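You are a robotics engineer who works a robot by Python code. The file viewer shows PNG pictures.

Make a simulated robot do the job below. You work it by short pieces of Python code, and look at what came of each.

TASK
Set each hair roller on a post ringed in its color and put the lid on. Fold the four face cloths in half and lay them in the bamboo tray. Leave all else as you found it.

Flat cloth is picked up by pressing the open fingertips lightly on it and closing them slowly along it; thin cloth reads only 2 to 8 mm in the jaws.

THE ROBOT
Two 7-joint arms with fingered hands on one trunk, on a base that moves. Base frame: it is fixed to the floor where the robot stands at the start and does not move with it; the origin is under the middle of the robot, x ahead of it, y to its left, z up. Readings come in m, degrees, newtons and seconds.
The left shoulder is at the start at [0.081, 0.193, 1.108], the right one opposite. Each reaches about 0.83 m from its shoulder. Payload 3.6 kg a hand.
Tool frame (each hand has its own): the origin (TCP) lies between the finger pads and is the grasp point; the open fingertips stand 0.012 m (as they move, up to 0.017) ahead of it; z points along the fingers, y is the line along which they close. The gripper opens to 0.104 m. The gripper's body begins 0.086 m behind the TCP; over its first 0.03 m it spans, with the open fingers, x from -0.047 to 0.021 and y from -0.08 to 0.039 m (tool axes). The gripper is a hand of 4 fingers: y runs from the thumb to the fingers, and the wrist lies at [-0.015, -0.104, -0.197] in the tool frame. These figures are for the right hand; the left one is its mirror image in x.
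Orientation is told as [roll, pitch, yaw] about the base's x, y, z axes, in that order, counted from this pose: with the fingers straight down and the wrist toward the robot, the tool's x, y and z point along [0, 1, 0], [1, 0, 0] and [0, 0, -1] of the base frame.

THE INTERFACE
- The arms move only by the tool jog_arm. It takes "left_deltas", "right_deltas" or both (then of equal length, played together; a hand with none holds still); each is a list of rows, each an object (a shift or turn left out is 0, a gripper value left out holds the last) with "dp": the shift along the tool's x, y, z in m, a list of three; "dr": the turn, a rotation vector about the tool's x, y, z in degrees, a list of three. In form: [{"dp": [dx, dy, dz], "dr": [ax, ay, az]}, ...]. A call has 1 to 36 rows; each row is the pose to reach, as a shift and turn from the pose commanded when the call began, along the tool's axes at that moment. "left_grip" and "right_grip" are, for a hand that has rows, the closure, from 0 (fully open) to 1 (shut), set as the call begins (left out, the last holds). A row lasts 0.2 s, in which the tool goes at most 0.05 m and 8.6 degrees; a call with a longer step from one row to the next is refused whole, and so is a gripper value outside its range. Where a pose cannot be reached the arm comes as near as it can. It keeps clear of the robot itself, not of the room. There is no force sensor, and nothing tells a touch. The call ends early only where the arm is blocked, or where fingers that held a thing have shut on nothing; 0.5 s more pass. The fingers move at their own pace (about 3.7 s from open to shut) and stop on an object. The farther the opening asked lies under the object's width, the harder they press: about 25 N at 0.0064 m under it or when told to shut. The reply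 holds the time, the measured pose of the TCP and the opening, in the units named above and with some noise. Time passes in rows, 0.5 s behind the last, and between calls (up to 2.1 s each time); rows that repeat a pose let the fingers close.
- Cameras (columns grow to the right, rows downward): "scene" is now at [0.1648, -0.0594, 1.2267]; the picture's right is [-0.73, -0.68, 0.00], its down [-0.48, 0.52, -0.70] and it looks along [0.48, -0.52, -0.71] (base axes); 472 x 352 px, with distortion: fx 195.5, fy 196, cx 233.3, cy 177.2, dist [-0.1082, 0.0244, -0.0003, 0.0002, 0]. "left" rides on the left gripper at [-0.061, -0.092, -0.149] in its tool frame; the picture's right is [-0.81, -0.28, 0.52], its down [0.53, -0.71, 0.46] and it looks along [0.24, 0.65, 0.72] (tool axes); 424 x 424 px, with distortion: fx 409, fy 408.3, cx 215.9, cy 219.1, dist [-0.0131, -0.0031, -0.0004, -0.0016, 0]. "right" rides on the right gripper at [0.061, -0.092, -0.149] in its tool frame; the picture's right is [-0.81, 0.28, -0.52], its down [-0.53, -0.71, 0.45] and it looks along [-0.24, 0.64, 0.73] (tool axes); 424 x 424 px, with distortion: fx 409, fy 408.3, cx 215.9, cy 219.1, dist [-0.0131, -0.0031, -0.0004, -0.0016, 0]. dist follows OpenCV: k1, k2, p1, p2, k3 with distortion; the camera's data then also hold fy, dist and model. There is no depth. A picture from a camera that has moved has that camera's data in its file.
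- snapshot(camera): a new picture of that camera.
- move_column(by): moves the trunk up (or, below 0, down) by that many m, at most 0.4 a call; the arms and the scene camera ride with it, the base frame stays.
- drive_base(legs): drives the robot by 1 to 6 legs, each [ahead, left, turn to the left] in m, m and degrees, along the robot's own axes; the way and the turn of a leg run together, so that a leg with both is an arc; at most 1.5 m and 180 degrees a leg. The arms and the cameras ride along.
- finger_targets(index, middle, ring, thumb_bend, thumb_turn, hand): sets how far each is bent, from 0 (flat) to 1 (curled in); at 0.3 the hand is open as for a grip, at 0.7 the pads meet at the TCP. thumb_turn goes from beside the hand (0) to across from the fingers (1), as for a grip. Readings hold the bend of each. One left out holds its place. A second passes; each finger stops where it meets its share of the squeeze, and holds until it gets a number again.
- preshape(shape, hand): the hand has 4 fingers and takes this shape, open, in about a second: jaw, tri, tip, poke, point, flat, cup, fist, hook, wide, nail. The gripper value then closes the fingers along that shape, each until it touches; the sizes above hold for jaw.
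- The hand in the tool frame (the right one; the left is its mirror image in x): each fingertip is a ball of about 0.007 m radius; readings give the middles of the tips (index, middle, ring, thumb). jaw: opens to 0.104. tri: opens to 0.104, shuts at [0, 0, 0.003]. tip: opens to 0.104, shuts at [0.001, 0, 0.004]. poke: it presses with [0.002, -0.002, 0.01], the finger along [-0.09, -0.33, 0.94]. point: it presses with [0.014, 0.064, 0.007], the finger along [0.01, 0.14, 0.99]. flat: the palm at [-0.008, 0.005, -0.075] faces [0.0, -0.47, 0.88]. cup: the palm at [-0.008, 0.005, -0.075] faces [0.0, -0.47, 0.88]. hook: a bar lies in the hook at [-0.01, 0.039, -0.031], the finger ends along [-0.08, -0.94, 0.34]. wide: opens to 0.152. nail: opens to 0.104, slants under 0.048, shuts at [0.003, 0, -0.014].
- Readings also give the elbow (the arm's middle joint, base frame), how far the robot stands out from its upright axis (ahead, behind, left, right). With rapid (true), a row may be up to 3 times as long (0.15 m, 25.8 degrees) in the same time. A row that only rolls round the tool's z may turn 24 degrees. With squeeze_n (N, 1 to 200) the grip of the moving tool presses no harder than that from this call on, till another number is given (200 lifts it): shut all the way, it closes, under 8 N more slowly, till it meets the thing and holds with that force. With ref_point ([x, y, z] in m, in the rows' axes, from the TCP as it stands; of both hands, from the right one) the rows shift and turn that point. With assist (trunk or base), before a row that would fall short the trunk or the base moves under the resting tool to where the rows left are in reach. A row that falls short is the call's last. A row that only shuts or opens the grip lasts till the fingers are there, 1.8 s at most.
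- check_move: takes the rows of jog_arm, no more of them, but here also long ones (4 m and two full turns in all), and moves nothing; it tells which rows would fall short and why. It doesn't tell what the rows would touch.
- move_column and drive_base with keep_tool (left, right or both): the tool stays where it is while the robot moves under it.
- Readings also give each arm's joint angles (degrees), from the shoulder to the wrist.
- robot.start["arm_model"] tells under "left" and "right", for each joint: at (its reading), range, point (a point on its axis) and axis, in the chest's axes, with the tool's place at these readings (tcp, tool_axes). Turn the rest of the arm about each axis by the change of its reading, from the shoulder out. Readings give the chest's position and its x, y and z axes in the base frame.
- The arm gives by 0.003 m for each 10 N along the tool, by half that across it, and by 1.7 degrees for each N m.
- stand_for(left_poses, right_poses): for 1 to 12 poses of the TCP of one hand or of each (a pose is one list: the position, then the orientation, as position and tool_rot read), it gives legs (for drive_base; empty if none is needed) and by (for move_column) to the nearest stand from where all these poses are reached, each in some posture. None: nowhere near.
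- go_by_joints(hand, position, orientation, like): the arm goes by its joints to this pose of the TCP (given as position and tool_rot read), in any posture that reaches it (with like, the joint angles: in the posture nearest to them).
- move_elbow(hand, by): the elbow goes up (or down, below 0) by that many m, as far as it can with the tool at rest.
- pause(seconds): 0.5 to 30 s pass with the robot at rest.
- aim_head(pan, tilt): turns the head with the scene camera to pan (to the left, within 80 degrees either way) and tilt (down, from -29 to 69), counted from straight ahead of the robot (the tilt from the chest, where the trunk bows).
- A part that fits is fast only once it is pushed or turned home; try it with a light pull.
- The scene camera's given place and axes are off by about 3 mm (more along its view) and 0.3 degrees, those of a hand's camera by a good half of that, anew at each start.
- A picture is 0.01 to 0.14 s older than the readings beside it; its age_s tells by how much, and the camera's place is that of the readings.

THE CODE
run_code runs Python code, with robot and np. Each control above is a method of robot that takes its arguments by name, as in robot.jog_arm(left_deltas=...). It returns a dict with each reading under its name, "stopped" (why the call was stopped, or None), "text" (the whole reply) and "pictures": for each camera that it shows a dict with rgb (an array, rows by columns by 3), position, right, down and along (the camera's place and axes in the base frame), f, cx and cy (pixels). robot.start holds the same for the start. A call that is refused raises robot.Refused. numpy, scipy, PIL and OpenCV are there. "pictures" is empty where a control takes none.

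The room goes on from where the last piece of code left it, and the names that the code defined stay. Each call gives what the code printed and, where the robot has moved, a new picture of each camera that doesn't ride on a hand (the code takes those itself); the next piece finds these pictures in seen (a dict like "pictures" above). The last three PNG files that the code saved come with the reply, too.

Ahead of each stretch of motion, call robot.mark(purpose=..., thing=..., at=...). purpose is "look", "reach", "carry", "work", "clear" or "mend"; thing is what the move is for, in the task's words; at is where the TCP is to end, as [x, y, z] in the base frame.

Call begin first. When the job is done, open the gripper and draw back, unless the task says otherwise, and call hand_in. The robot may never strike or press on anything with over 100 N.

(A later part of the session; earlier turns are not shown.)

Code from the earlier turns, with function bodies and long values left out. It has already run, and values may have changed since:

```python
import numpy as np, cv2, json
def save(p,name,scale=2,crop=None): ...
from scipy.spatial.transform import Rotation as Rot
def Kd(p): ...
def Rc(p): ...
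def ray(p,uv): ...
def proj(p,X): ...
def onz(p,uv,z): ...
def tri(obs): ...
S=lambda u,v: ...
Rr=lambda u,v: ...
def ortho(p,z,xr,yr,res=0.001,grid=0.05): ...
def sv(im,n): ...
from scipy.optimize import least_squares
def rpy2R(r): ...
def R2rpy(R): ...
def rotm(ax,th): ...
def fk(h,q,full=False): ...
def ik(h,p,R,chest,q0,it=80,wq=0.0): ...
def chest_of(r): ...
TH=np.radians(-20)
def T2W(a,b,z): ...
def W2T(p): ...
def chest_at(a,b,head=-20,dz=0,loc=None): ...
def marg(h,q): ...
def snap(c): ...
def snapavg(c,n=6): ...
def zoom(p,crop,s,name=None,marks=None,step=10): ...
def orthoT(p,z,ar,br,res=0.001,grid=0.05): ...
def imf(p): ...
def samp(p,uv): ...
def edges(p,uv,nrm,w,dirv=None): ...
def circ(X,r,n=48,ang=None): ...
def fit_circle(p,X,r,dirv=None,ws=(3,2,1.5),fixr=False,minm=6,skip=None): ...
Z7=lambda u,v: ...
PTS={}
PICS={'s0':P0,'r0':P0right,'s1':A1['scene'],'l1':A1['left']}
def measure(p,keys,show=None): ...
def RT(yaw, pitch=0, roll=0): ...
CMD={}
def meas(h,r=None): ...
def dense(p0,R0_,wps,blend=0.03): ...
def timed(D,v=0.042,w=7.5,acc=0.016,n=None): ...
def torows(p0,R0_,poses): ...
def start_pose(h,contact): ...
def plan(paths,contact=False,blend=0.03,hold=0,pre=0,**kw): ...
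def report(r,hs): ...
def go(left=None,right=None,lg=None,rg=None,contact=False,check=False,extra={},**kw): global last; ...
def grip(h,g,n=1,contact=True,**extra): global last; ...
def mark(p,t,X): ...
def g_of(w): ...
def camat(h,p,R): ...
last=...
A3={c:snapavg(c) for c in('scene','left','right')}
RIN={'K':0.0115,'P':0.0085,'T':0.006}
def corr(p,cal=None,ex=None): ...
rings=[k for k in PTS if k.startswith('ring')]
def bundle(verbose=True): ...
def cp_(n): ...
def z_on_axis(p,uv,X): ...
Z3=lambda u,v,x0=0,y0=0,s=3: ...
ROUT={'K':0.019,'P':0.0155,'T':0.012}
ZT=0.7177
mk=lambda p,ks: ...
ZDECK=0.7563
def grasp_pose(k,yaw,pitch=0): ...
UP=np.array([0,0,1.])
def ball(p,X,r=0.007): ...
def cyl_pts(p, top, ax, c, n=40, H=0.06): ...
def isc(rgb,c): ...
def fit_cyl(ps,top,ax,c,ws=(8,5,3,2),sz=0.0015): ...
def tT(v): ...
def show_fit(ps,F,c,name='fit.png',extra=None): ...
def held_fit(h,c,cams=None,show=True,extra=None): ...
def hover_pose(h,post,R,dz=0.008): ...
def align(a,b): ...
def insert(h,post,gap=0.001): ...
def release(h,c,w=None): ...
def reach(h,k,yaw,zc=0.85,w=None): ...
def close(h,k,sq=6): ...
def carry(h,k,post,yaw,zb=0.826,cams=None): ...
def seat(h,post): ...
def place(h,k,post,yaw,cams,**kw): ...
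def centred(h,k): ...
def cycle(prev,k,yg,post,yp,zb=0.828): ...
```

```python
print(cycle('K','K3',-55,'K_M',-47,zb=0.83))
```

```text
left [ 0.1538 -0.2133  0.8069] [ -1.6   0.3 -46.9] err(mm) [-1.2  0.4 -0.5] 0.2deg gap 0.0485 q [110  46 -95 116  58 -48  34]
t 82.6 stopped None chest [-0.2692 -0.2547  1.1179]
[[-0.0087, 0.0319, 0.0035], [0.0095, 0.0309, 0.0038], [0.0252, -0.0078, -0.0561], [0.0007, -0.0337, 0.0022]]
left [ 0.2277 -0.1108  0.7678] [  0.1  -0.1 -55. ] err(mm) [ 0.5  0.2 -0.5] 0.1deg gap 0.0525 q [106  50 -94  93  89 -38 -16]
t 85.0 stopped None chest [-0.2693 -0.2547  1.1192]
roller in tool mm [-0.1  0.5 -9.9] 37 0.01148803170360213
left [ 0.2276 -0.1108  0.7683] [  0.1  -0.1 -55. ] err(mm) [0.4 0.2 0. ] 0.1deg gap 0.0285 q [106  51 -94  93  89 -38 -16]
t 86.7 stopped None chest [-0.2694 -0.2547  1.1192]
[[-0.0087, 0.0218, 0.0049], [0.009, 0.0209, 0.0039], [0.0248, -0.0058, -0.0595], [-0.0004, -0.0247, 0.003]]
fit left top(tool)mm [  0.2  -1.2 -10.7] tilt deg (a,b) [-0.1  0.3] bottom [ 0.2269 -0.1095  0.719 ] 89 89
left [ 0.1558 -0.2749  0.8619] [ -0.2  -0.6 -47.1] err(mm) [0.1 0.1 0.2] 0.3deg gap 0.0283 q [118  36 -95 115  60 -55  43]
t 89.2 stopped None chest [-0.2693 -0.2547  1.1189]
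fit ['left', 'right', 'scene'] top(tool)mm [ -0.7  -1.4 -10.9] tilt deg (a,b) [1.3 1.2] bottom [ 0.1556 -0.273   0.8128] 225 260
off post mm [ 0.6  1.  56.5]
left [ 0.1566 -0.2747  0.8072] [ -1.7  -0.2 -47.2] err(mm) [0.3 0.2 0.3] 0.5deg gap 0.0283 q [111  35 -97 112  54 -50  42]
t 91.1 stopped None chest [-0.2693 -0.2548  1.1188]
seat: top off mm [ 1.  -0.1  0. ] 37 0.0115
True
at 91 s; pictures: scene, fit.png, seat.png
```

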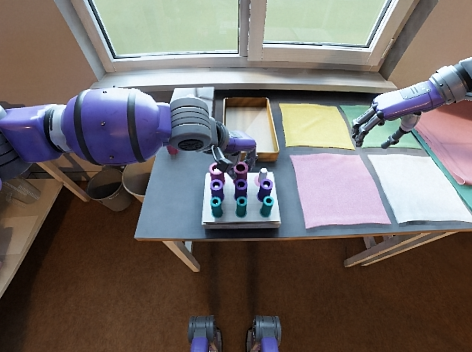

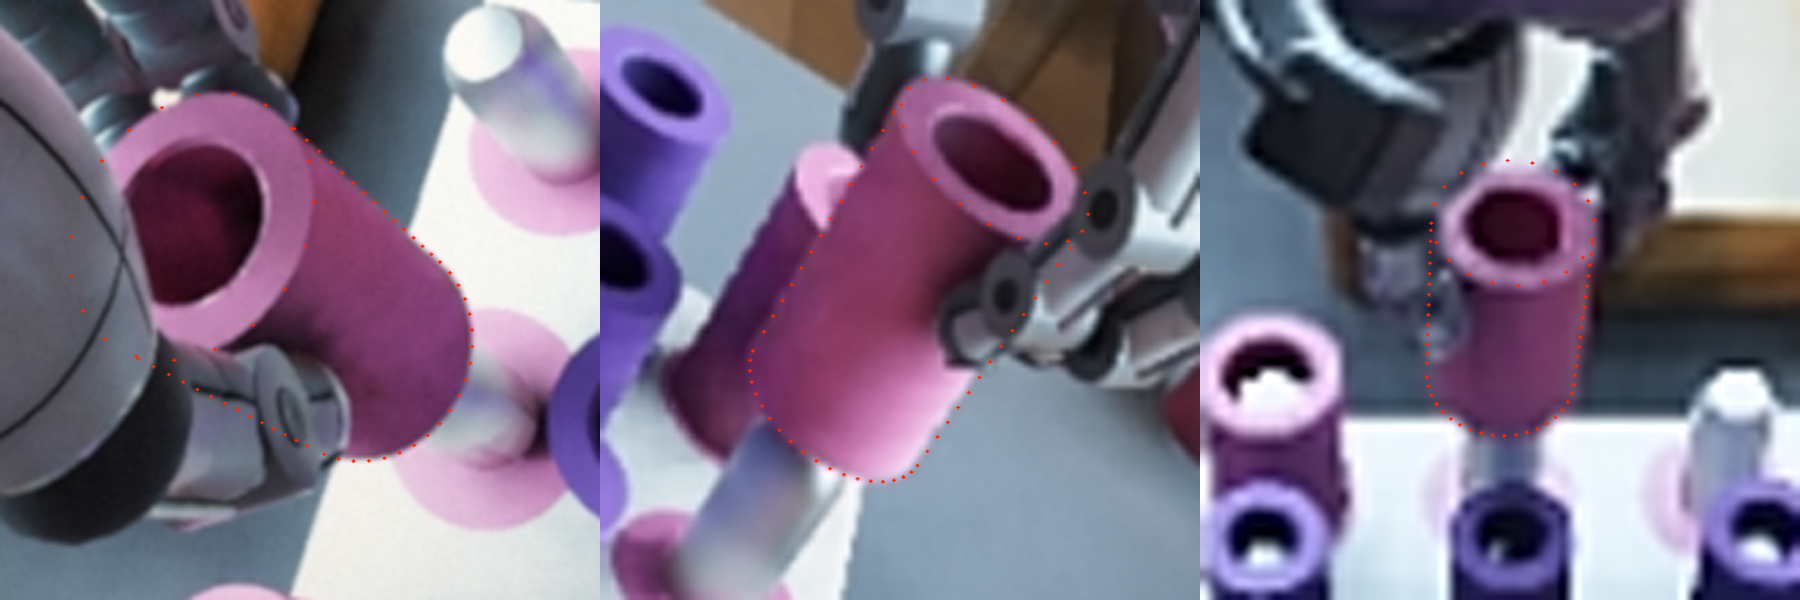

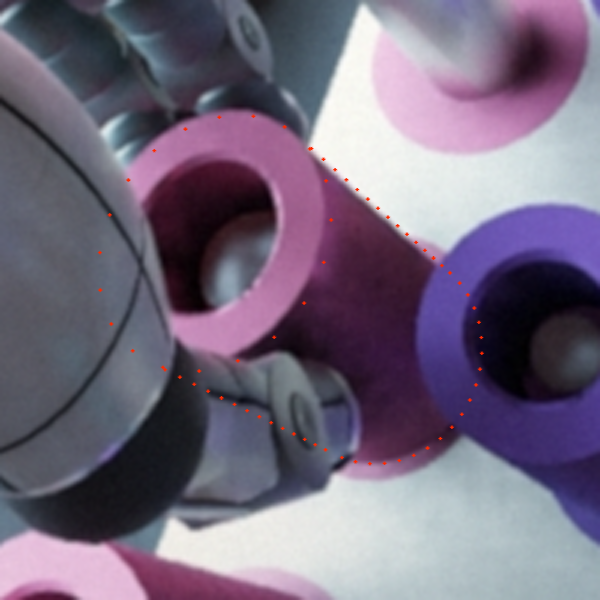

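```python
print(cycle('K','K2',-80,'K_R',-47,zb=0.83))
```

```text
left [ 0.1567 -0.2746  0.807 ] [ -1.7  -0.2 -47.1] err(mm) [0.4 0.3 0.1] 0.5deg gap 0.0493 q [111  35 -97 112  54 -50  42]
t 92.5 stopped None chest [-0.2693 -0.2547  1.1188]
[[-0.0089, 0.0315, 0.0043], [0.0093, 0.0318, 0.0034], [0.0246, -0.0072, -0.0561], [0.0011, -0.0336, 0.003]]
left [ 0.3084 -0.0496  0.7673] [ -0.2  -0.1 -79.7] err(mm) [-1.1  0.4 -1. ] 0.4deg gap 0.0532 q [104  30 -80  38 117 -70 -82]
t 95.5 stopped None chest [-0.2693 -0.2547  1.1188]
roller in tool mm [  0.6   0.8 -10.4] 38 0.011417760069804737
left [ 0.3084 -0.0498  0.7674] [ -0.2  -0.1 -79.7] err(mm) [-1.1  0.2 -0.9] 0.4deg gap 0.0293 q [104  30 -80  38 117 -70 -82]
t 97.2 stopped None chest [-0.2693 -0.2547  1.1188]
[[-0.009, 0.0204, 0.0038], [0.0098, 0.0215, 0.0039], [0.0248, -0.0064, -0.0608], [-0.0003, -0.0234, 0.0032]]
fit left top(tool)mm [  0.3  -0.2 -11.9] tilt deg (a,b) [0.1 0.5] bottom [ 0.3089 -0.049   0.7193] 87 88
left [ 0.1542 -0.3356  0.86  ] [ -0.4  -0.8 -47.2] err(mm) [-1.   0.  -0.4] 0.3deg gap 0.0288 q [120  24 -98 110  57 -55  50]
t 100.4 stopped None chest [-0.2695 -0.2548  1.1198]
fit ['left', 'right', 'scene'] top(tool)mm [  0.4  -0.3 -11.3] tilt deg (a,b) [0.8 0. ] bottom [ 0.1551 -0.3349  0.8113] 208 245
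off post mm [-0.1  0.2 55. ]
left [ 0.1547 -0.3352  0.8069] [ -0.9  -0.3 -47.1] err(mm) [-0.3  0.5  0.4] 0.2deg gap 0.0288 q [ 115   23 -101  106   51  -51   51]
t 102.0 stopped None chest [-0.2694 -0.2547  1.1197]
seat: top off mm [0.6 0.2 0. ] 35 0.0115
True
at 102 s; pictures: scene, fit.png, seat.png
```

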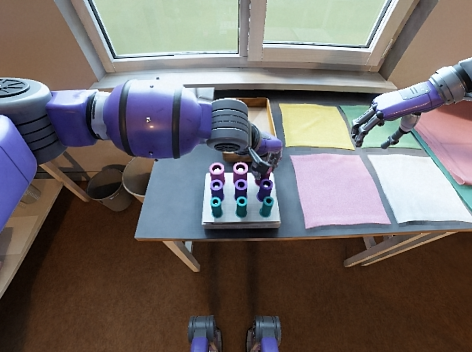

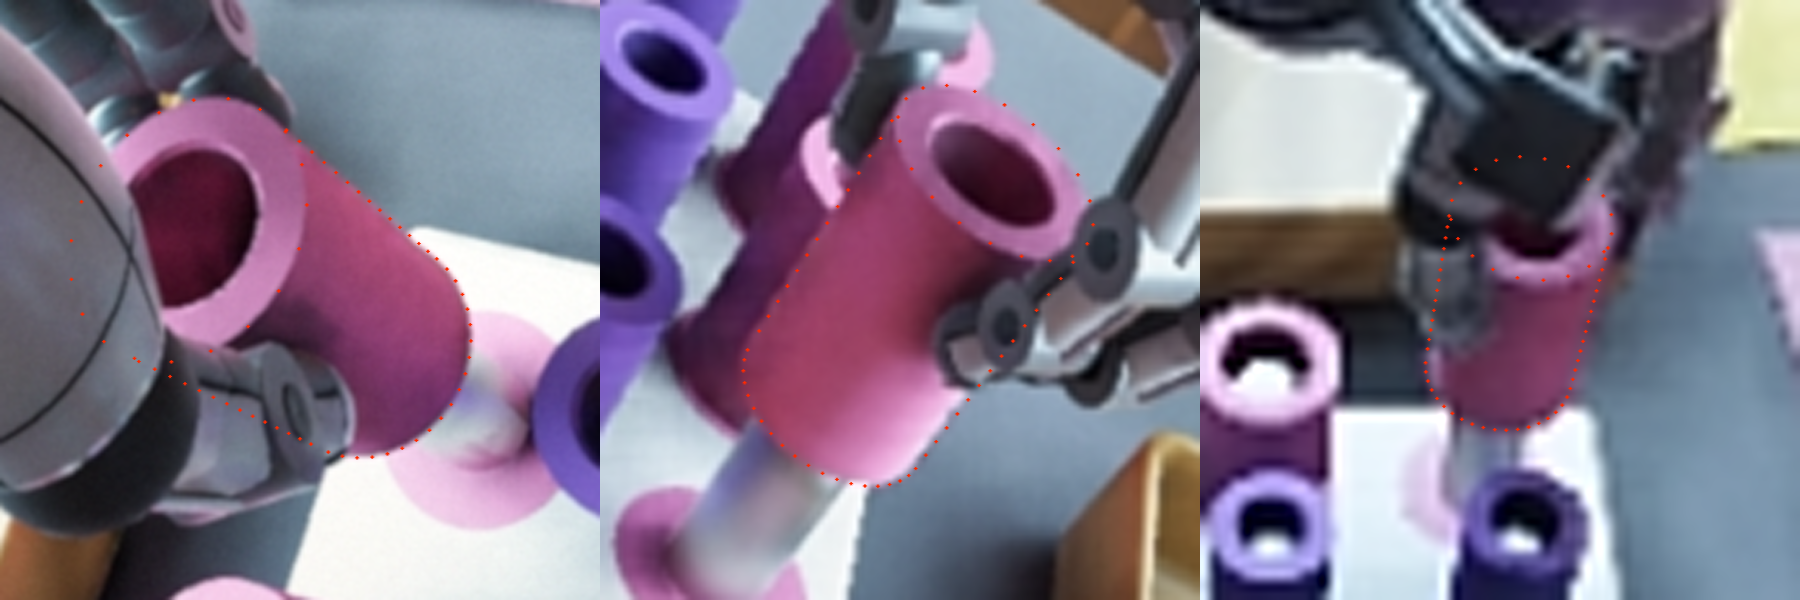

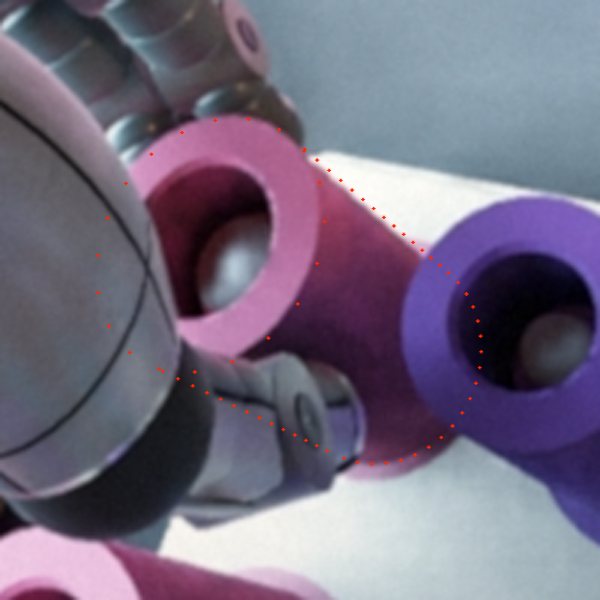

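```python
R5=snapavg('right',6);PICS['r5']=R5;PICS['s3']=A3['scene']
zoom(A3['scene'],(158,80,222,142),14,'a.png',step=5)
zoom(PICS['r0'],(185,0,350,125),7,'b.png',step=10)
sv(np.hstack([zoom(PICS['r3'],(250,20,424,170),4,step=20),zoom(R5,(280,20,424,170),4,step=20)]),'c.png')
```

```text
at 102 s; pictures: a.png, b.png, c.png
```

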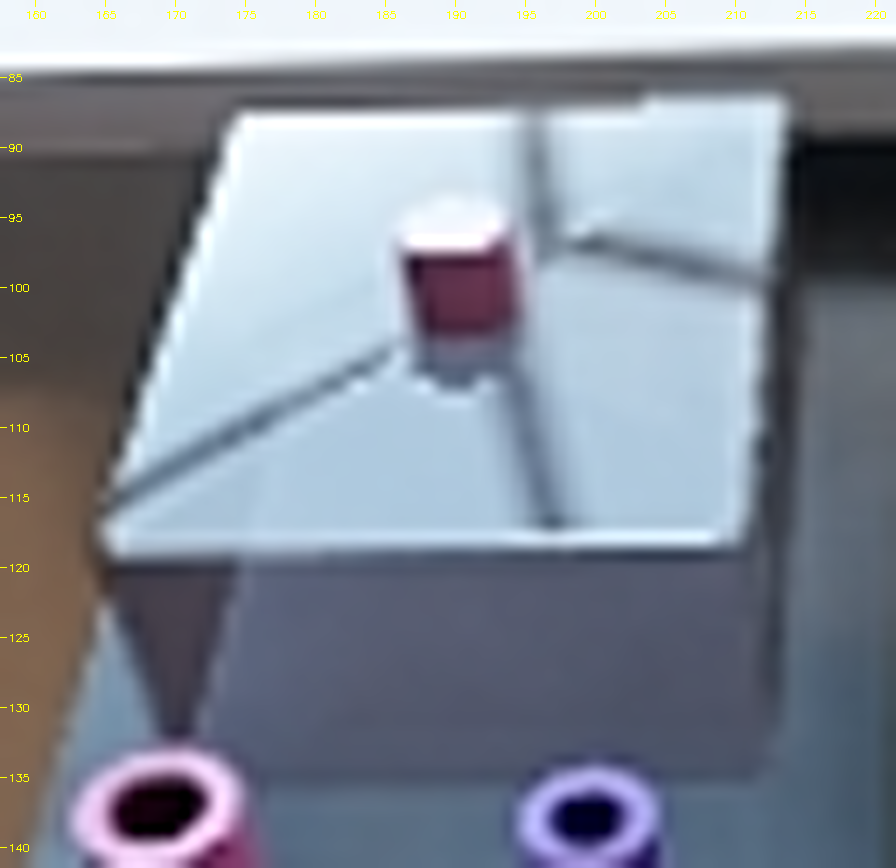

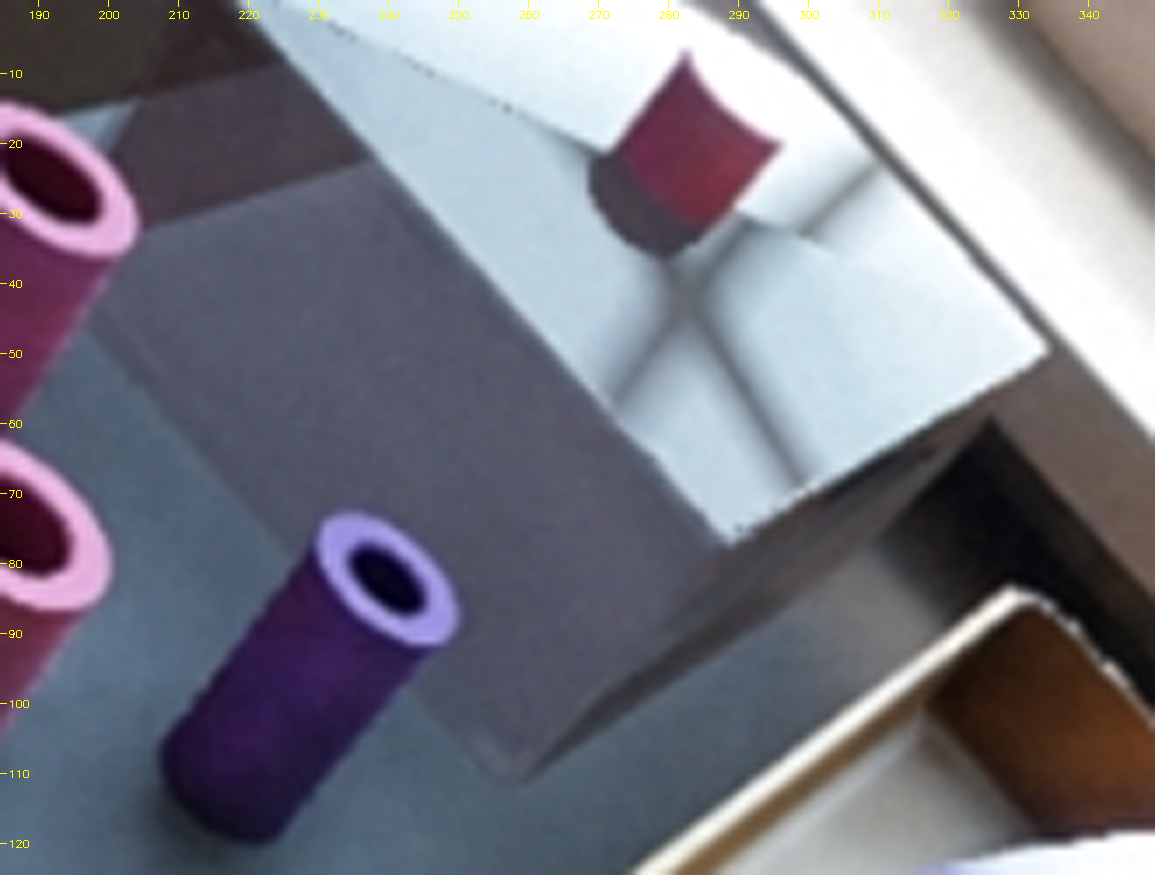

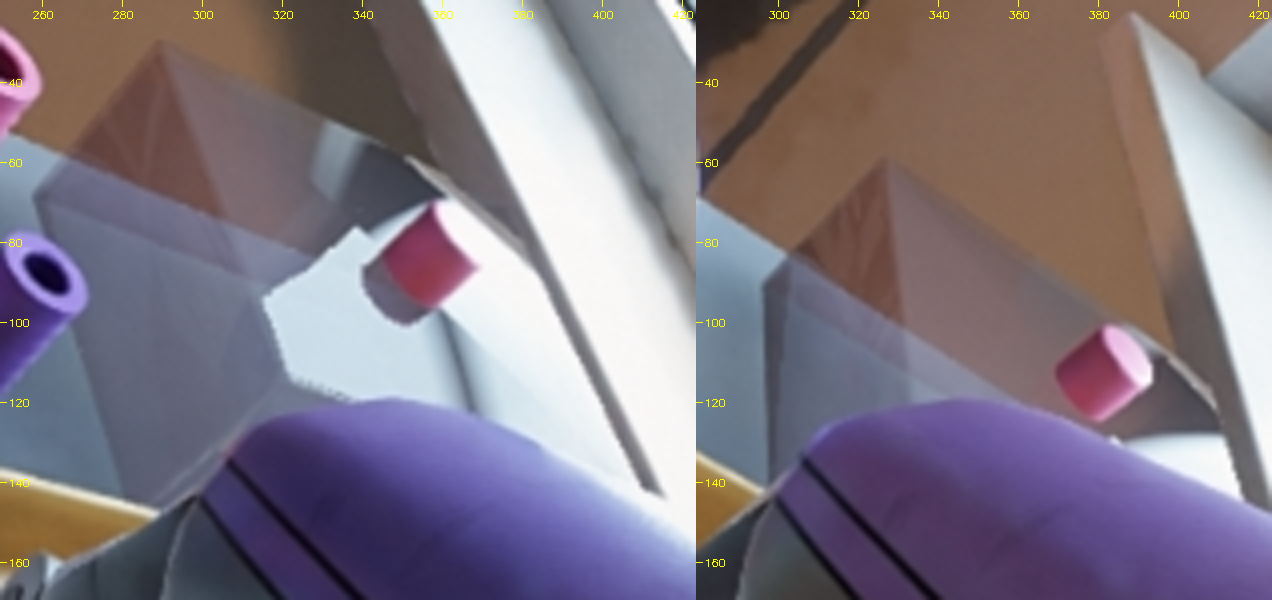

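```python
def box(x):  # centre a,b, yaw, La, Lb, z0, H -> corners dict in world
    a,b,yw,La,Lb,z0,H=x;c,s=np.cos(yw),np.sin(yw);o={}
    for n,(i,j) in dict(FL=(-1,1),FR=(-1,-1),BL=(1,1),BR=(1,-1)).items():
        for t,z in(('b',z0),('t',z0+H)): o[n+t]=T2W(a+c*i*La/2-s*j*Lb/2,b+s*i*La/2+c*j*Lb/2,z)
    return o
ob=[('s3',k,Z3(*uv,158,80,14)) for k,uv in dict(FLt=(98,558),FRt=(742,548),BLt=(232,108),BRt=(790,97),FRb=(770,778)).items()]
ob+=[('r0',k,Z3(*uv,185,0,7)) for k,uv in dict(FRt=(733,546),BRt=(1052,349),FRb=(517,786)).items()]
ob+=[('r3',k,Z3(*uv,250,20,4)) for k,uv in dict(FLt=(160,38),FLb=(33,196)).items()]
ob+=[('r5',k,Z3(uv[0]-696,uv[1],280,20,4)) for k,uv in dict(FLt=(886,157),FLb=(763,286)).items()]
f=lambda y:np.concatenate([proj(cp_(n),box([*y[:5],ZT,y[5]])[k])-uv for n,k,uv in ob])
s=least_squares(f,[0.48,-0.107,0,0.19,0.15,0.08]);print(s.x,np.degrees(s.x[2]),s.fun.round(1));LID=s.x
print('knob top',W2T(tri([(cp_('s3'),Z3(456,226,158,80,14)),(cp_('r5'),Z3(1127-696,355,280,20,4))])[0]))
a,b=LID[:2];ZL=ZT+LID[5]
kn=lambda p,r=0.0125,h=0.025:[proj(p,circ(T2W(a,b,z),r,16)) for z in(ZL,ZL+h)]
sv(np.hstack([zoom(PICS['r3'],(330,55,380,110),8,None,kn(cp_('r3')),step=0),zoom(R5,(355,85,405,140),8,None,kn(cp_('r5')),step=0),zoom(PICS['r0'],(255,0,305,55),8,None,kn(cp_('r0')),step=0)]),'c.png')
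sv(np.vstack([zoom(PICS['r3'],(0,225,212,285),6,step=20),zoom(R5,(10,105,222,215),6,step=20)]),'b.png')
sv(orthoT(cp_('l3'),ZDECK,(0.0,0.21),(-0.39,-0.16),0.00025,0.01),'a.png')
```

```text
[ 0.4789 -0.1052  0.0095  0.1986  0.1606  0.0774] 0.5426871344723649 [-0.7 -0.2  0.8 -0.8 -0.3  0.2 -0.1 -0.2  0.7 -0.  -0.3  0.2 -0.2 -0.4 -1.3  0.9  0.2  0.5  0.1 -0.2  0.2  0.3  0.2 -0.1]
knob top [ 0.4739 -0.1075  0.8209]
at 102 s; pictures: c.png, b.png, a.png
```

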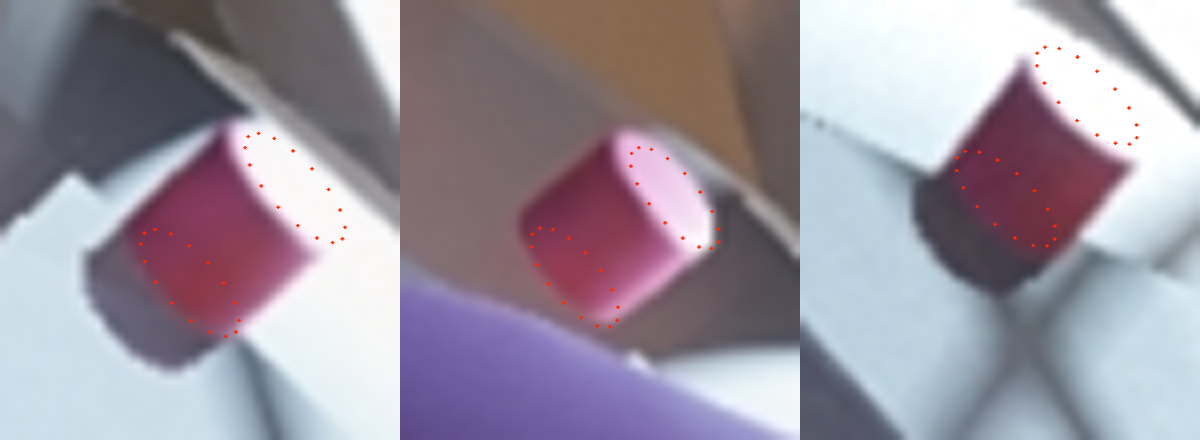

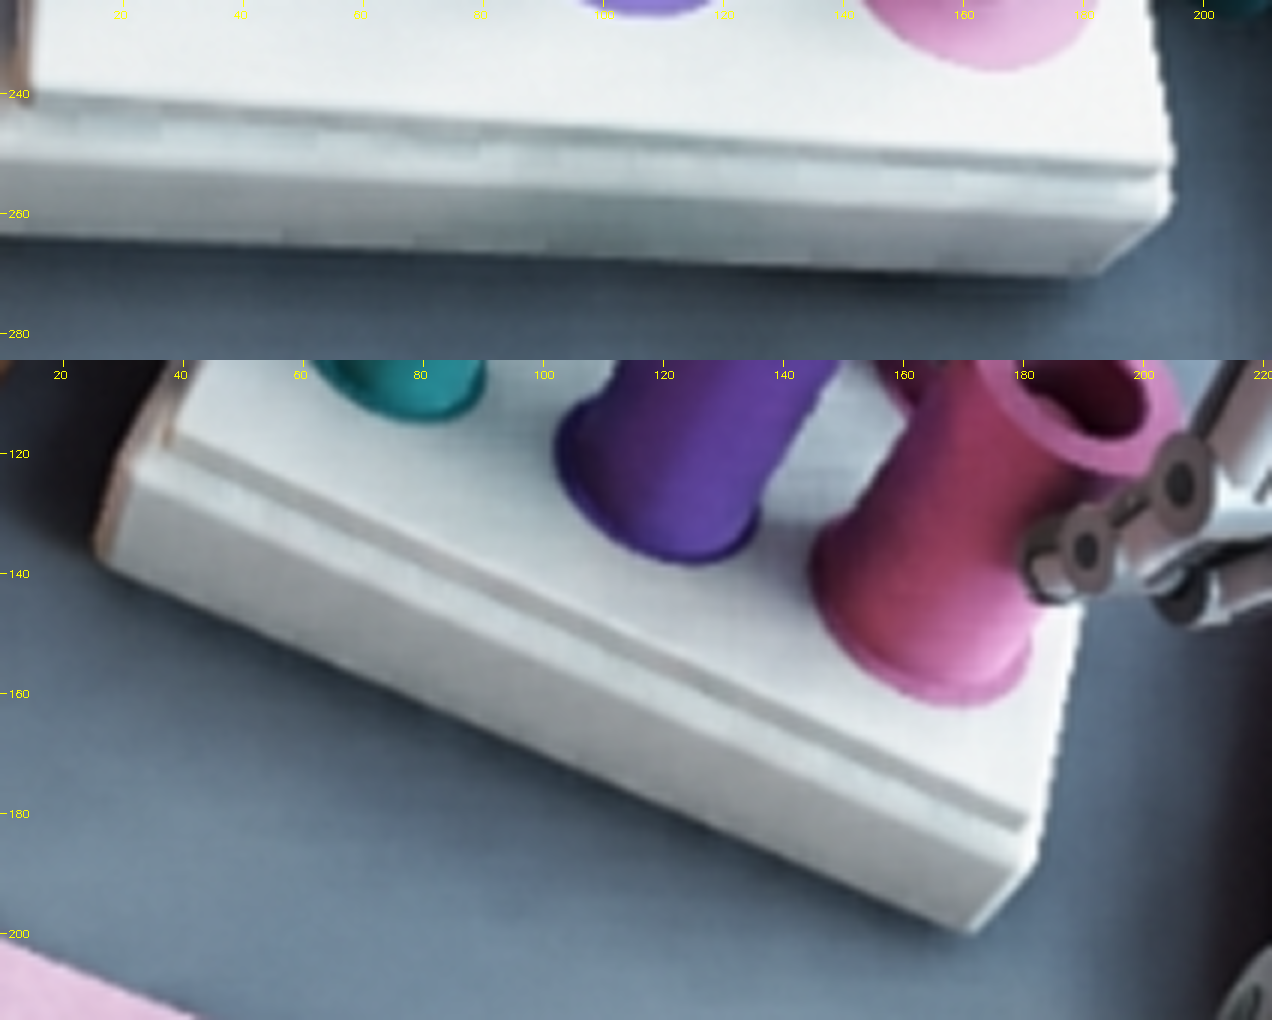

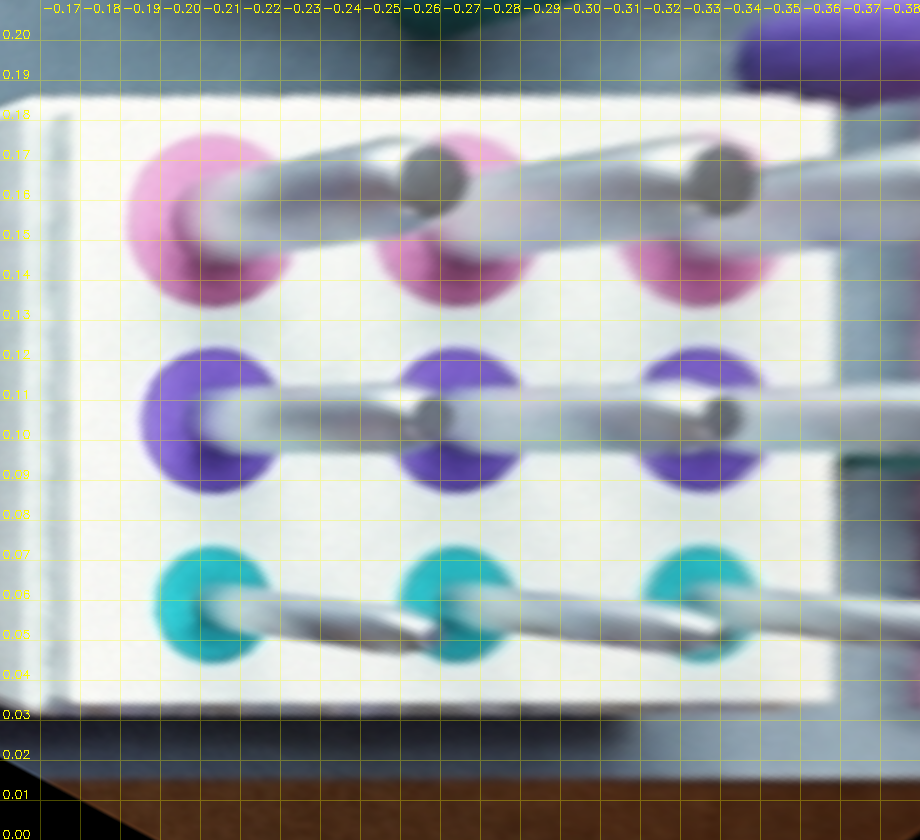

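```python
print(last['robot x, y, heading'],W2T([*last['robot x, y, heading'][:2],0]))
qL=np.array(last['left_joint angles'])
for a0,b0 in((-0.27,-0.26),(-0.25,-0.26),(-0.26,-0.32)):
    ch=chest_at(a0,b0,-20.6);print(a0,b0)
    for y0 in(0,12,-12):
        q=qL
        for P,y in(((0.476,-0.1065,0.85),y0),((0.476,-0.1065,0.808),y0),((0.44,-0.13,0.92),y0),((0.108,-0.274,0.925),y0-90),((0.108,-0.274,0.84),y0-90)):
            q,e,pts=ik('left',T2W(*P),RT(y),ch,q,wq=0.1);print('  ',y,q.round(0),'%.3f'%e,end='')
        print()
```

```text
[0.0724, -0.3014, -20.7] [-0.3351 -0.2565  0.    ]
-0.27 -0.26
   0 [115.  24. -87.  53.  63. -55.  38.] 0.000   0 [109.  22. -82.  50.  58. -52.  36.] 0.000   0 [116.  28. -78.  70.  57. -70.  44.] 0.000   -90 [110.  40. -74. 126.  91. -65.  -6.] 0.000   -90 [ 99.  40. -78. 124.  79. -60. -10.] 0.000
   12 [115.  21. -87.  53.  56. -61.  53.] 0.000   12 [109.  20. -83.  50.  50. -58.  52.] 0.000   12 [117.  26. -78.  69.  52. -76.  57.] 0.000   -78 [111.  41. -75. 130.  82. -65.  11.] 0.000   -78 [ 99.  42. -80. 129.  68. -60.   8.] 0.000
   -12 [115.  25. -87.  50.  74. -50.  19.] 0.000   -12 [109.  23. -81.  47.  69. -48.  17.] 0.000   -12 [116.  30. -77.  68.  64. -64.  29.] 0.000   -102 [109.  38. -72. 121.  99. -69. -22.] 0.000   -102 [ 99.  38. -77. 119.  89. -64. -27.] 0.000
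-0.25 -0.26
   0 [115.  28. -88.  63.  60. -57.  43.] 0.000   0 [108.  27. -83.  60.  55. -55.  42.] 0.000   0 [116.  32. -78.  77.  56. -72.  48.] 0.000   -90 [111.  41. -74. 130.  89. -65.  -2.] 0.000   -90 [ 99.  41. -79. 128.  77. -60.  -6.] 0.000
   12 [114.  26. -87.  62.  54. -64.  58.] 0.000   12 [108.  24. -83.  60.  48. -61.  57.] 0.000   12 [117.  29. -79.  77.  51. -78.  61.] 0.000   -78 [112.  42. -76. 134.  80. -65.  16.] 0.000   -78 [ 99.  42. -81. 133.  65. -60.  12.] 0.000
   -12 [115.  29. -88.  60.  70. -51.  26.] 0.000   -12 [108.  28. -82.  58.  65. -49.  24.] 0.000   -12 [116.  33. -77.  76.  63. -66.  33.] 0.000   -102 [109.  39. -73. 125.  98. -68. -18.] 0.000   -102 [ 99.  39. -78. 123.  87. -63. -23.] 0.000
-0.26 -0.32
   0 [115.  32. -88.  58.  66. -53.  34.] 0.000   0 [108.  30. -82.  55.  61. -51.  32.] 0.000   0 [116.  37. -77.  74.  59. -68.  40.] 0.000   -90 [109.  52. -71. 131.  97. -65. -14.] 0.000   -90 [ 97.  53. -76. 129.  85. -59. -18.] 0.000
   12 [115.  30. -87.  59.  58. -59.  50.] 0.000   12 [108.  29. -82.  56.  52. -57.  49.] 0.000   12 [116.  35. -78.  75.  53. -74.  54.] 0.000   -78 [110.  54. -73. 136.  88. -63.   3.] 0.000   -78 [ 97.  54. -78. 134.  74. -57.  -0.] 0.000
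   -12 [115.  33. -88.  54.  78. -49.  14.] 0.000   -12 [108.  31. -81.  51.  73. -47.  12.] 0.000   -12 [116.  38. -76.  72.  68. -63.  24.] 0.000   -102 [108.  50. -70. 126. 104. -69. -28.] 0.000   -102 [ 96.  50. -74. 124.  94. -64. -34.] 0.000
at 102 s; pictures: none, as the robot has not moved
```

```python
release('left','K',0.049)
pm,Rm=meas('left');KN=T2W(0.476,-0.1065,0.820)
mark('reach','lid',KN-0.0105*UP)
go(left=[(np.r_[pm[:2],0.868],Rm),(T2W(0.476-0.074,-0.1065+0.046,0.868),RT(0))],lg=g_of(0.048),blend=0.03)
last=robot.drive_base(legs=[[0.075,-0.045,0]],keep_tool='right');CMD.clear();report(last,['left','right']);print(last['robot x, y, heading'])
L6=snapavg('left',6);PICS['l6']=L6;p=corr(L6)
bx=box([*LID[:5],ZT,LID[5]])
zoom(L6,(0,0,424,424),3,'a.png',[proj(p,circ(KN,0.014,16)),proj(p,circ(KN-0.025*UP,0.014,16)),proj(p,np.array(list(bx.values())))],step=20)
```

```text
left [ 0.155  -0.3352  0.8072] [ -0.9  -0.3 -47.2] err(mm) [0.  0.5 0.7] 0.1deg gap 0.0485 q [ 115   23 -101  106   51  -51   51]
t 103.5 stopped None chest [-0.2694 -0.2547  1.1197]
[[-0.0087, 0.0325, 0.0035], [0.008, 0.0319, 0.0039], [0.0251, -0.0069, -0.0561], [0.0008, -0.0321, 0.0027]]
left [ 0.4011 -0.0597  0.867 ] [-0.2  0.3  0.1] err(mm) [-0.9  0.8 -1. ] 0.4deg gap 0.047 q [121  31 -96  60  71 -52  38]
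t 106.5 stopped None chest [-0.2692 -0.2546  1.1187]
left [ 0.475  -0.1042  0.8678] [-0.1  0.2  0.1]  gap 0.047 q [121  31 -96  59  71 -52  38]
right [ 0.148  -0.5681  0.9154] [-0.1  0.1 77.8]  gap 0.044 q [100  83 -65 116 116 -69 -51]
t 109.0 stopped None chest [-0.1959 -0.2988  1.1187]
[0.1323, -0.3662, -20.7]
at 109 s; pictures: scene, a.png
```

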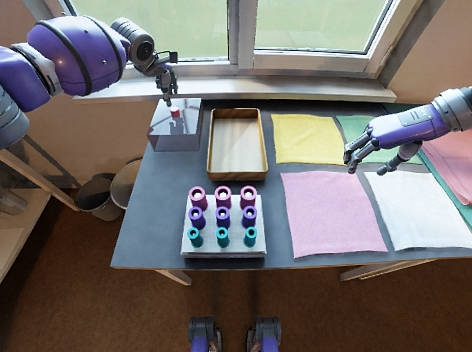

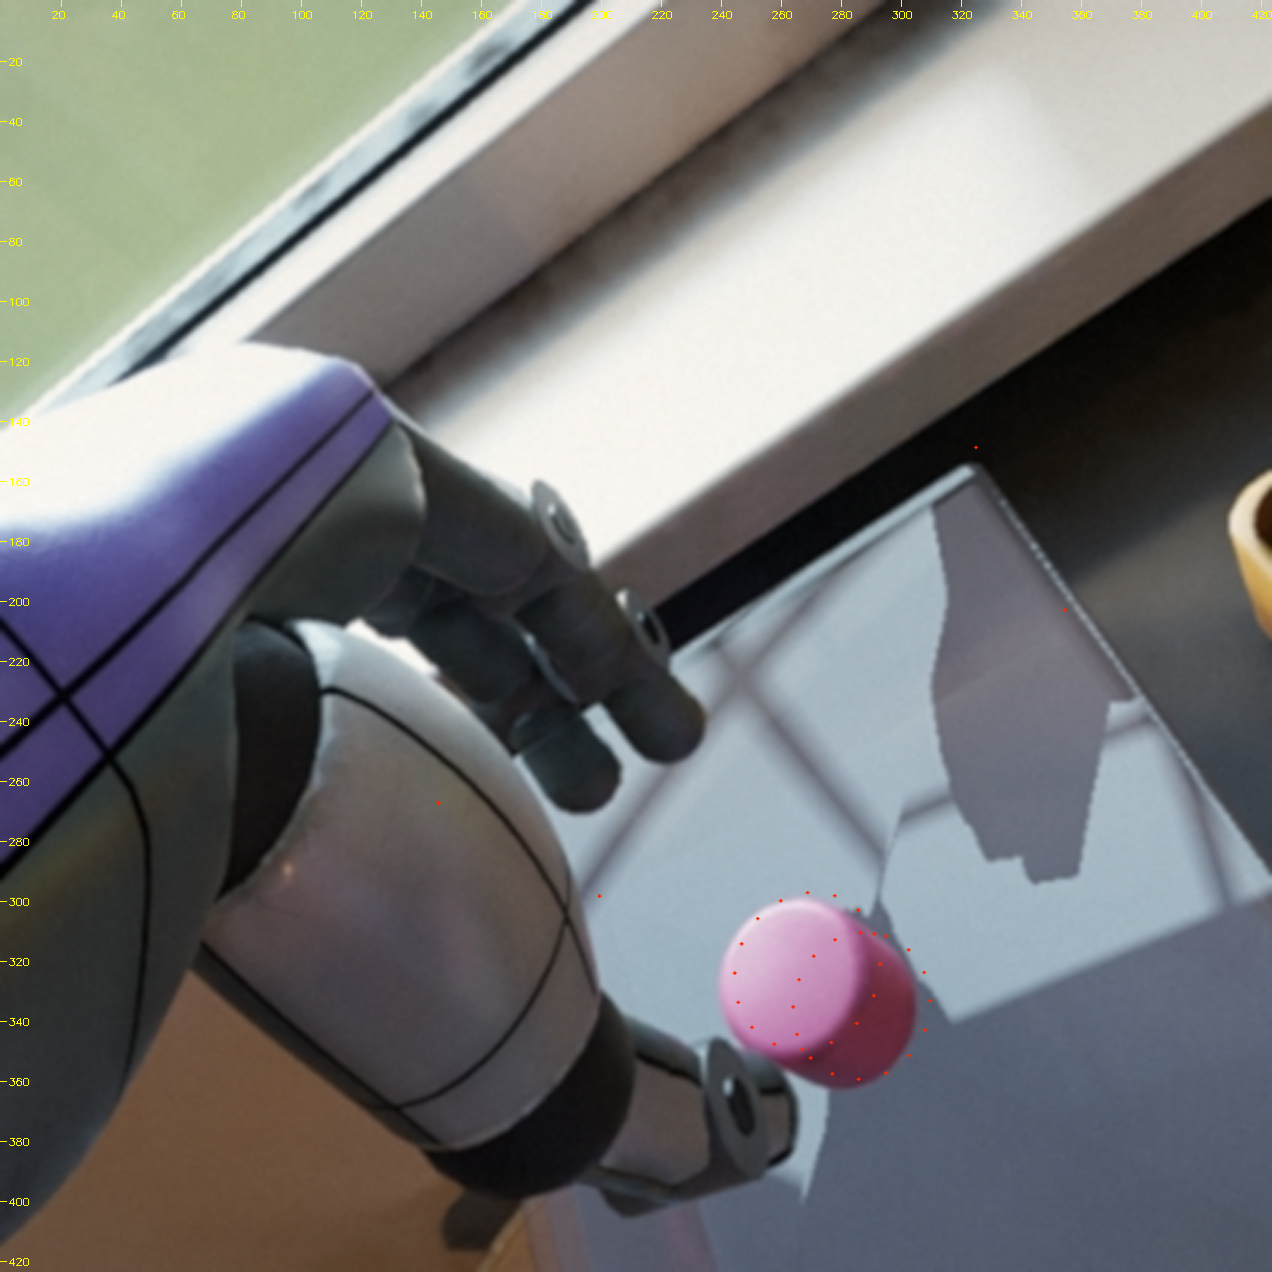

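```python
S6=snapavg('scene',6);R6=snapavg('right',6);PICS['s6']=S6;PICS['r6']=R6
posts=[k[4:] for k in rings]
for nm,p in(('scene',corr(S6)),('right now',corr(R6)),('right before',corr(R5))):
    d=[]
    for k in posts:
        if nm!='scene' and k[0]=='K':continue
        X=np.r_[PTS['ring'+k][:2],ZDECK+0.06];f=fit_circle(p,X,RIN[k[0]],dirv=(1,1,1) ,ws=(1.5,1.5) if nm=='scene' else (5,3,2))
        if f: d.append((W2T(f['X'])-W2T(X))[:2]*1000)
    print(nm,np.median(d,0).round(1),np.array(d).round(1).tolist())
ROUT['N']=0.0142
def fit_knob(ps,top,ax=-UP,H=0.025):
    x0=np.r_[top,0.0142];x=x0.copy()
    for w in(8,5,3,2):
        dat=[]
        for p in ps:
            ROUT['N']=x[3];P,T,N=cyl_pts(p,x[:3],ax,'N',H=H);uv=proj(p,P);tg=proj(p,P+1e-4*T)-uv
            nr=np.c_[tg[:,1],-tg[:,0]];nr/=np.linalg.norm(nr,axis=1)[:,None];nr*=np.sign(((proj(p,P+1e-4*N)-uv)*nr).sum(1))[:,None]
            o,m=edges(p,uv,nr,max(1.5,w*p['f']/np.linalg.norm(x[:3]-p['position'])/2000));E=uv+o[:,None]*nr
            ok=(m>4)&isc(samp(p,E-2*nr),'K')&~isc(samp(p,E+2.5*nr),'K');dat.append((p,E,nr,ok))
        def f(y):
            ROUT['N']=y[3]
            return np.concatenate([((proj(p,cyl_pts(p,y[:3],ax,'N',H=H)[0])-E)*nr).sum(1)[ok] for p,E,nr,ok in dat]+[[(y[2]-x0[2])/0.002*0.3]])
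        s=least_squares(f,x,loss='cauchy',f_scale=0.5,x_scale=1e-3);x=s.x
    print('knob',W2T(x[:3]),x[3],int((np.abs(s.fun)<0.7).sum()),len(s.fun));ROUT['N']=x[3];return x[:3]
for H in(0.023,0.025):
    KN2=fit_knob([corr(L6),corr(S6),corr(R6)],KN,H=H)
KN2=fit_knob([corr(L6),corr(S6),corr(R6)],KN,H=0.024)
ims=[]
for P_ in(L6,S6,R6):
    p=corr(P_);c=proj(p,KN2-0.012*UP);h=int(0.035*p['f']/np.linalg.norm(KN2-p['position']));x0,y0=int(min(c[0]-h,P_['rgb'].shape[1]-2*h)),int(c[1]-h)
    ims.append(cv2.resize(zoom(P_,(x0,y0,x0+2*h,y0+2*h),500/(2*h),None,[proj(p,cyl_pts(p,KN2,-UP,'N',H=0.024)[0][::2])],step=0),(500,500)))
sv(np.hstack(ims),'a.png')
p=corr(L6);print('lid BR top',W2T(onz(p,Z3(974,462),KN2[2]-0.024)),'right edge',W2T(onz(p,Z3(1270,868),KN2[2]-0.024)),'back edge',W2T(onz(p,Z3(680,648),KN2[2]-0.024)))
```

```text
scene [-0.4 -0.4] [[-0.8, -0.4], [-0.6, -0.6], [-0.9, 0.1], [-0.4, -1.1], [-0.5, -0.3], [0.1, -0.4], [0.4, -0.7], [0.7, 0.0], [0.4, -0.3]]
right now [ 0.7 -0.1] [[-0.3, -0.7], [-0.1, 0.3], [0.7, -0.3], [0.7, 0.4], [0.8, -0.1]]
right before [ 0.6 -0.2] [[-0.1, -0.7], [-0.1, 0.1], [0.6, -0.3], [1.1, 0.6], [0.9, -0.2]]
knob [ 0.4767 -0.1033  0.819 ] 0.015049195754963388 229 247
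knob [ 0.4767 -0.1032  0.821 ] 0.015071582109981748 208 230
knob [ 0.4767 -0.1033  0.82  ] 0.015056041941624533 216 241
lid BR top [ 0.5745 -0.1823  0.796 ] right edge [ 0.462  -0.1823  0.796 ] back edge [ 0.5758 -0.1008  0.796 ]
at 109 s; pictures: a.png
```

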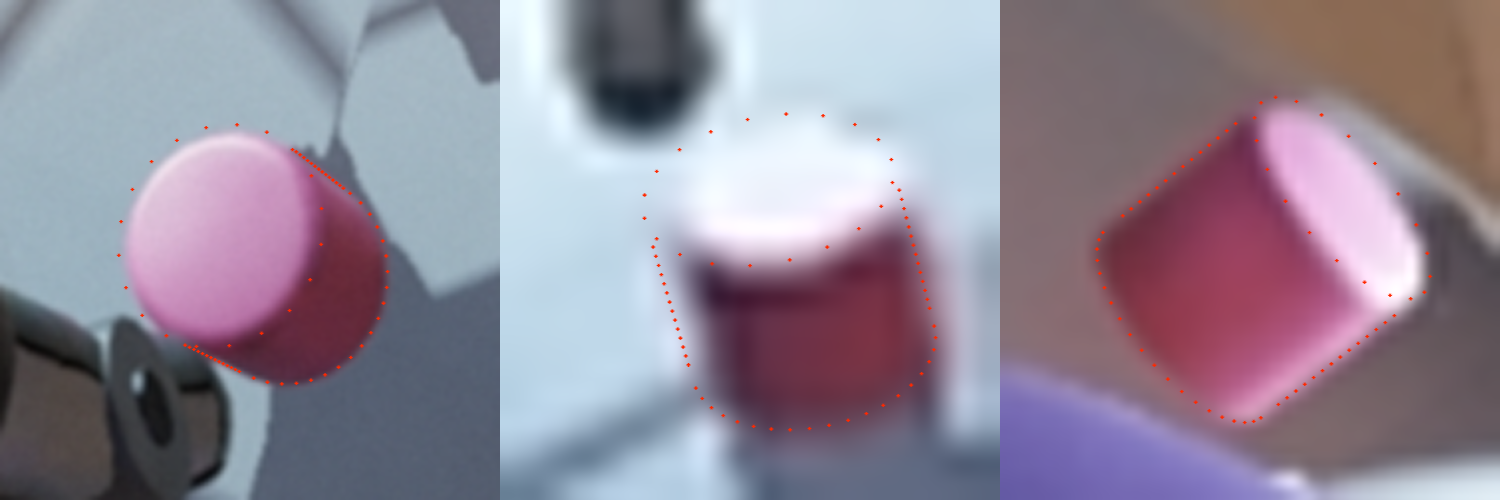

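```python
KN=T2W(0.4767,-0.1036,0.820);ROUT['N']=0.015
gR=RT(0);gp=KN-0.0102*UP-0.0005*gR[:,1]
go(left=[(gp+0.03*UP,gR),(gp,gR,0.014)],blend=0.015)
grip('left',1.0,squeeze_n=20)
L7=snapavg('left',4);p=corr(L7);pm,Rm=meas('left')
K7=fit_knob([p,corr(snapavg('right',4))],KN,H=0.024);print(Rm.T@(K7-pm))
zoom(L7,(0,0,424,424),3,'a.png',[proj(p,cyl_pts(p,K7,-UP,'N',H=0.024)[0][::2]),proj(p,np.array(list(box([0.4767,-0.1036,0,0.198,0.157,ZT,0.0783]).values())))],step=20)
```

```text
left [ 0.4763 -0.1041  0.8107] [-0.1  0.1  0.1] err(mm) [ 0.1 -0.5  0.9] 0.2deg gap 0.047 q [115  29 -96  56  68 -47  39]
t 110.2 stopped None chest [-0.1957 -0.2989  1.1187]
left [ 0.4766 -0.104   0.8108] [-0.2  0.   0.2] err(mm) [ 0.4 -0.4  1. ] 0.3deg gap 0.0175 q [115  29 -96  56  68 -47  39]
t 112.1 stopped None chest [-0.1957 -0.299   1.1187]
[[-0.0099, 0.0154, 0.0032], [0.0089, 0.0158, 0.0029], [0.0258, -0.0062, -0.0622], [-0.0004, -0.0207, 0.0027]]
knob [ 0.4775 -0.1054  0.8192] 0.012731812208020842 117 153
[-0.0015  0.0009 -0.0084]
at 112 s; pictures: scene, a.png
```

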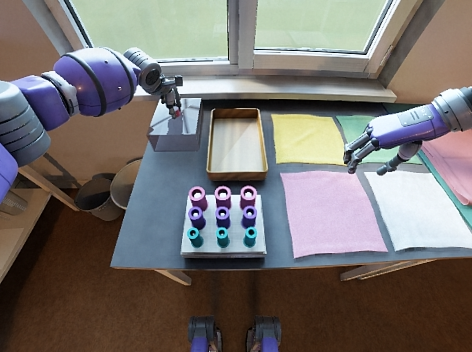

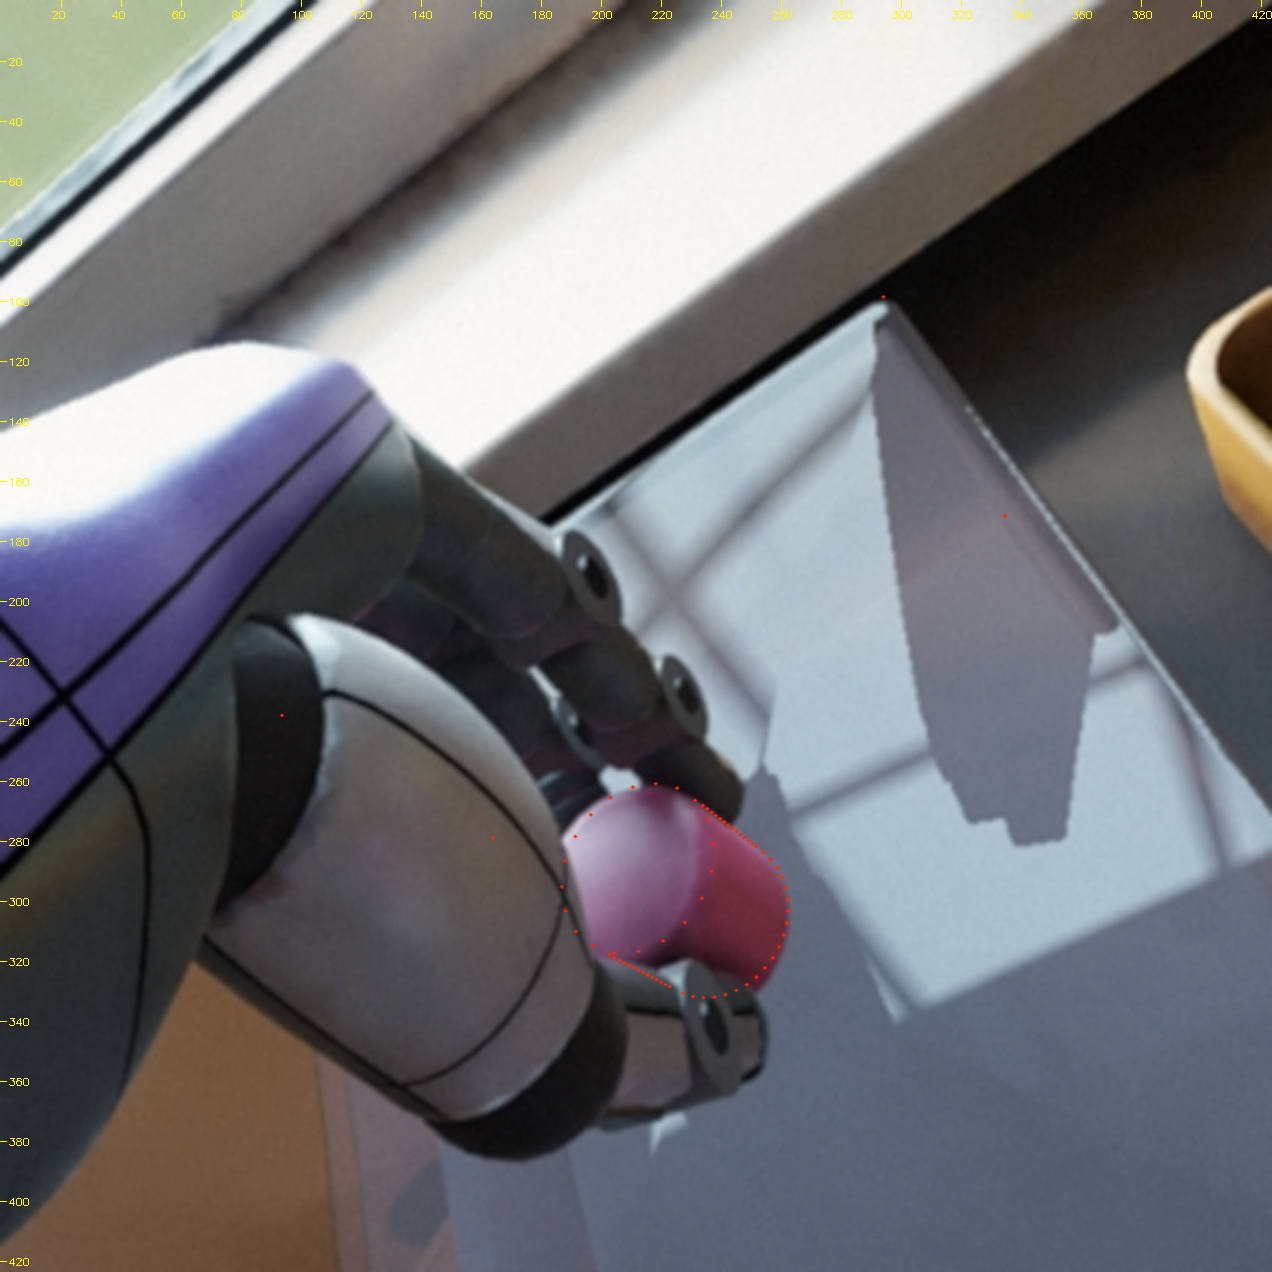

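```python
pm,Rm=meas('left');KT=Rm.T@(KN-pm);print(KT)
BC=T2W(0.1082,-0.2738,0);Rp=RT(-90)
hp=BC+0.928*UP-Rp@KT
mark('carry','lid',BC+0.843*UP)
wp=[(pm+0.075*UP,Rm),(T2W(0.40,-0.135,0.925),RT(-12)),(hp+0.003*UP,Rp)]
go(left=wp,blend=0.04,w=6.5,v=0.036,acc=0.012)
B8={c:snapavg(c,5) for c in('left','right','scene')}
pm,Rm=meas('left');kn=pm+Rm@KT;kT=W2T(kn);print(kT)
def lidpts(kn,yaw=0,tilt=(0,0),La=0.157,Lb=0.198,H=0.0783,n=14):
    R=Rot.from_euler('z',TH).as_matrix()@Rot.from_euler('xyz',[tilt[0],tilt[1],yaw],degrees=True).as_matrix()
    cs=[np.array([i*La/2,j*Lb/2,0]) for i,j in((-1,1),(-1,-1),(1,-1),(1,1))];E=[]
    for z in(-0.024,-0.024-H):
        for i in range(4):E.append((cs[i]+z*UP,cs[(i+1)%4]+z*UP))
    for c in cs:E.append((c-0.024*UP,c-(0.024+H)*UP))
    return [kn+np.linspace(a,b,n)@R.T for a,b in E]
def lidshow(B,kn,**kw):
    E=np.vstack(lidpts(kn,**kw))
    zoom(B['left'],(0,0,424,424),3,'a.png',[proj(corr(B['left']),E)],step=20)
    zoom(B['right'],(0,0,260,230),5,'b.png',[proj(corr(B['right']),E)],step=20)
    zoom(B['scene'],(150,150,300,290),8,'c.png',[proj(corr(B['scene']),E)],step=10)
lidshow(B8,kn)
```

```text
[ 0.0003  0.0001 -0.0092]
left [ 0.107  -0.2726  0.9205] [ -0.1   0.2 -90.3] err(mm) [-0.9  1.1 -1.3] 0.4deg gap 0.0173 q [125  50 -90 130  99 -54 -12]
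t 116.6 stopped None chest [-0.1952 -0.2989  1.1185]
[ 0.1073 -0.2728  0.9297]
at 117 s; pictures: scene, a.png, b.png, c.png
```

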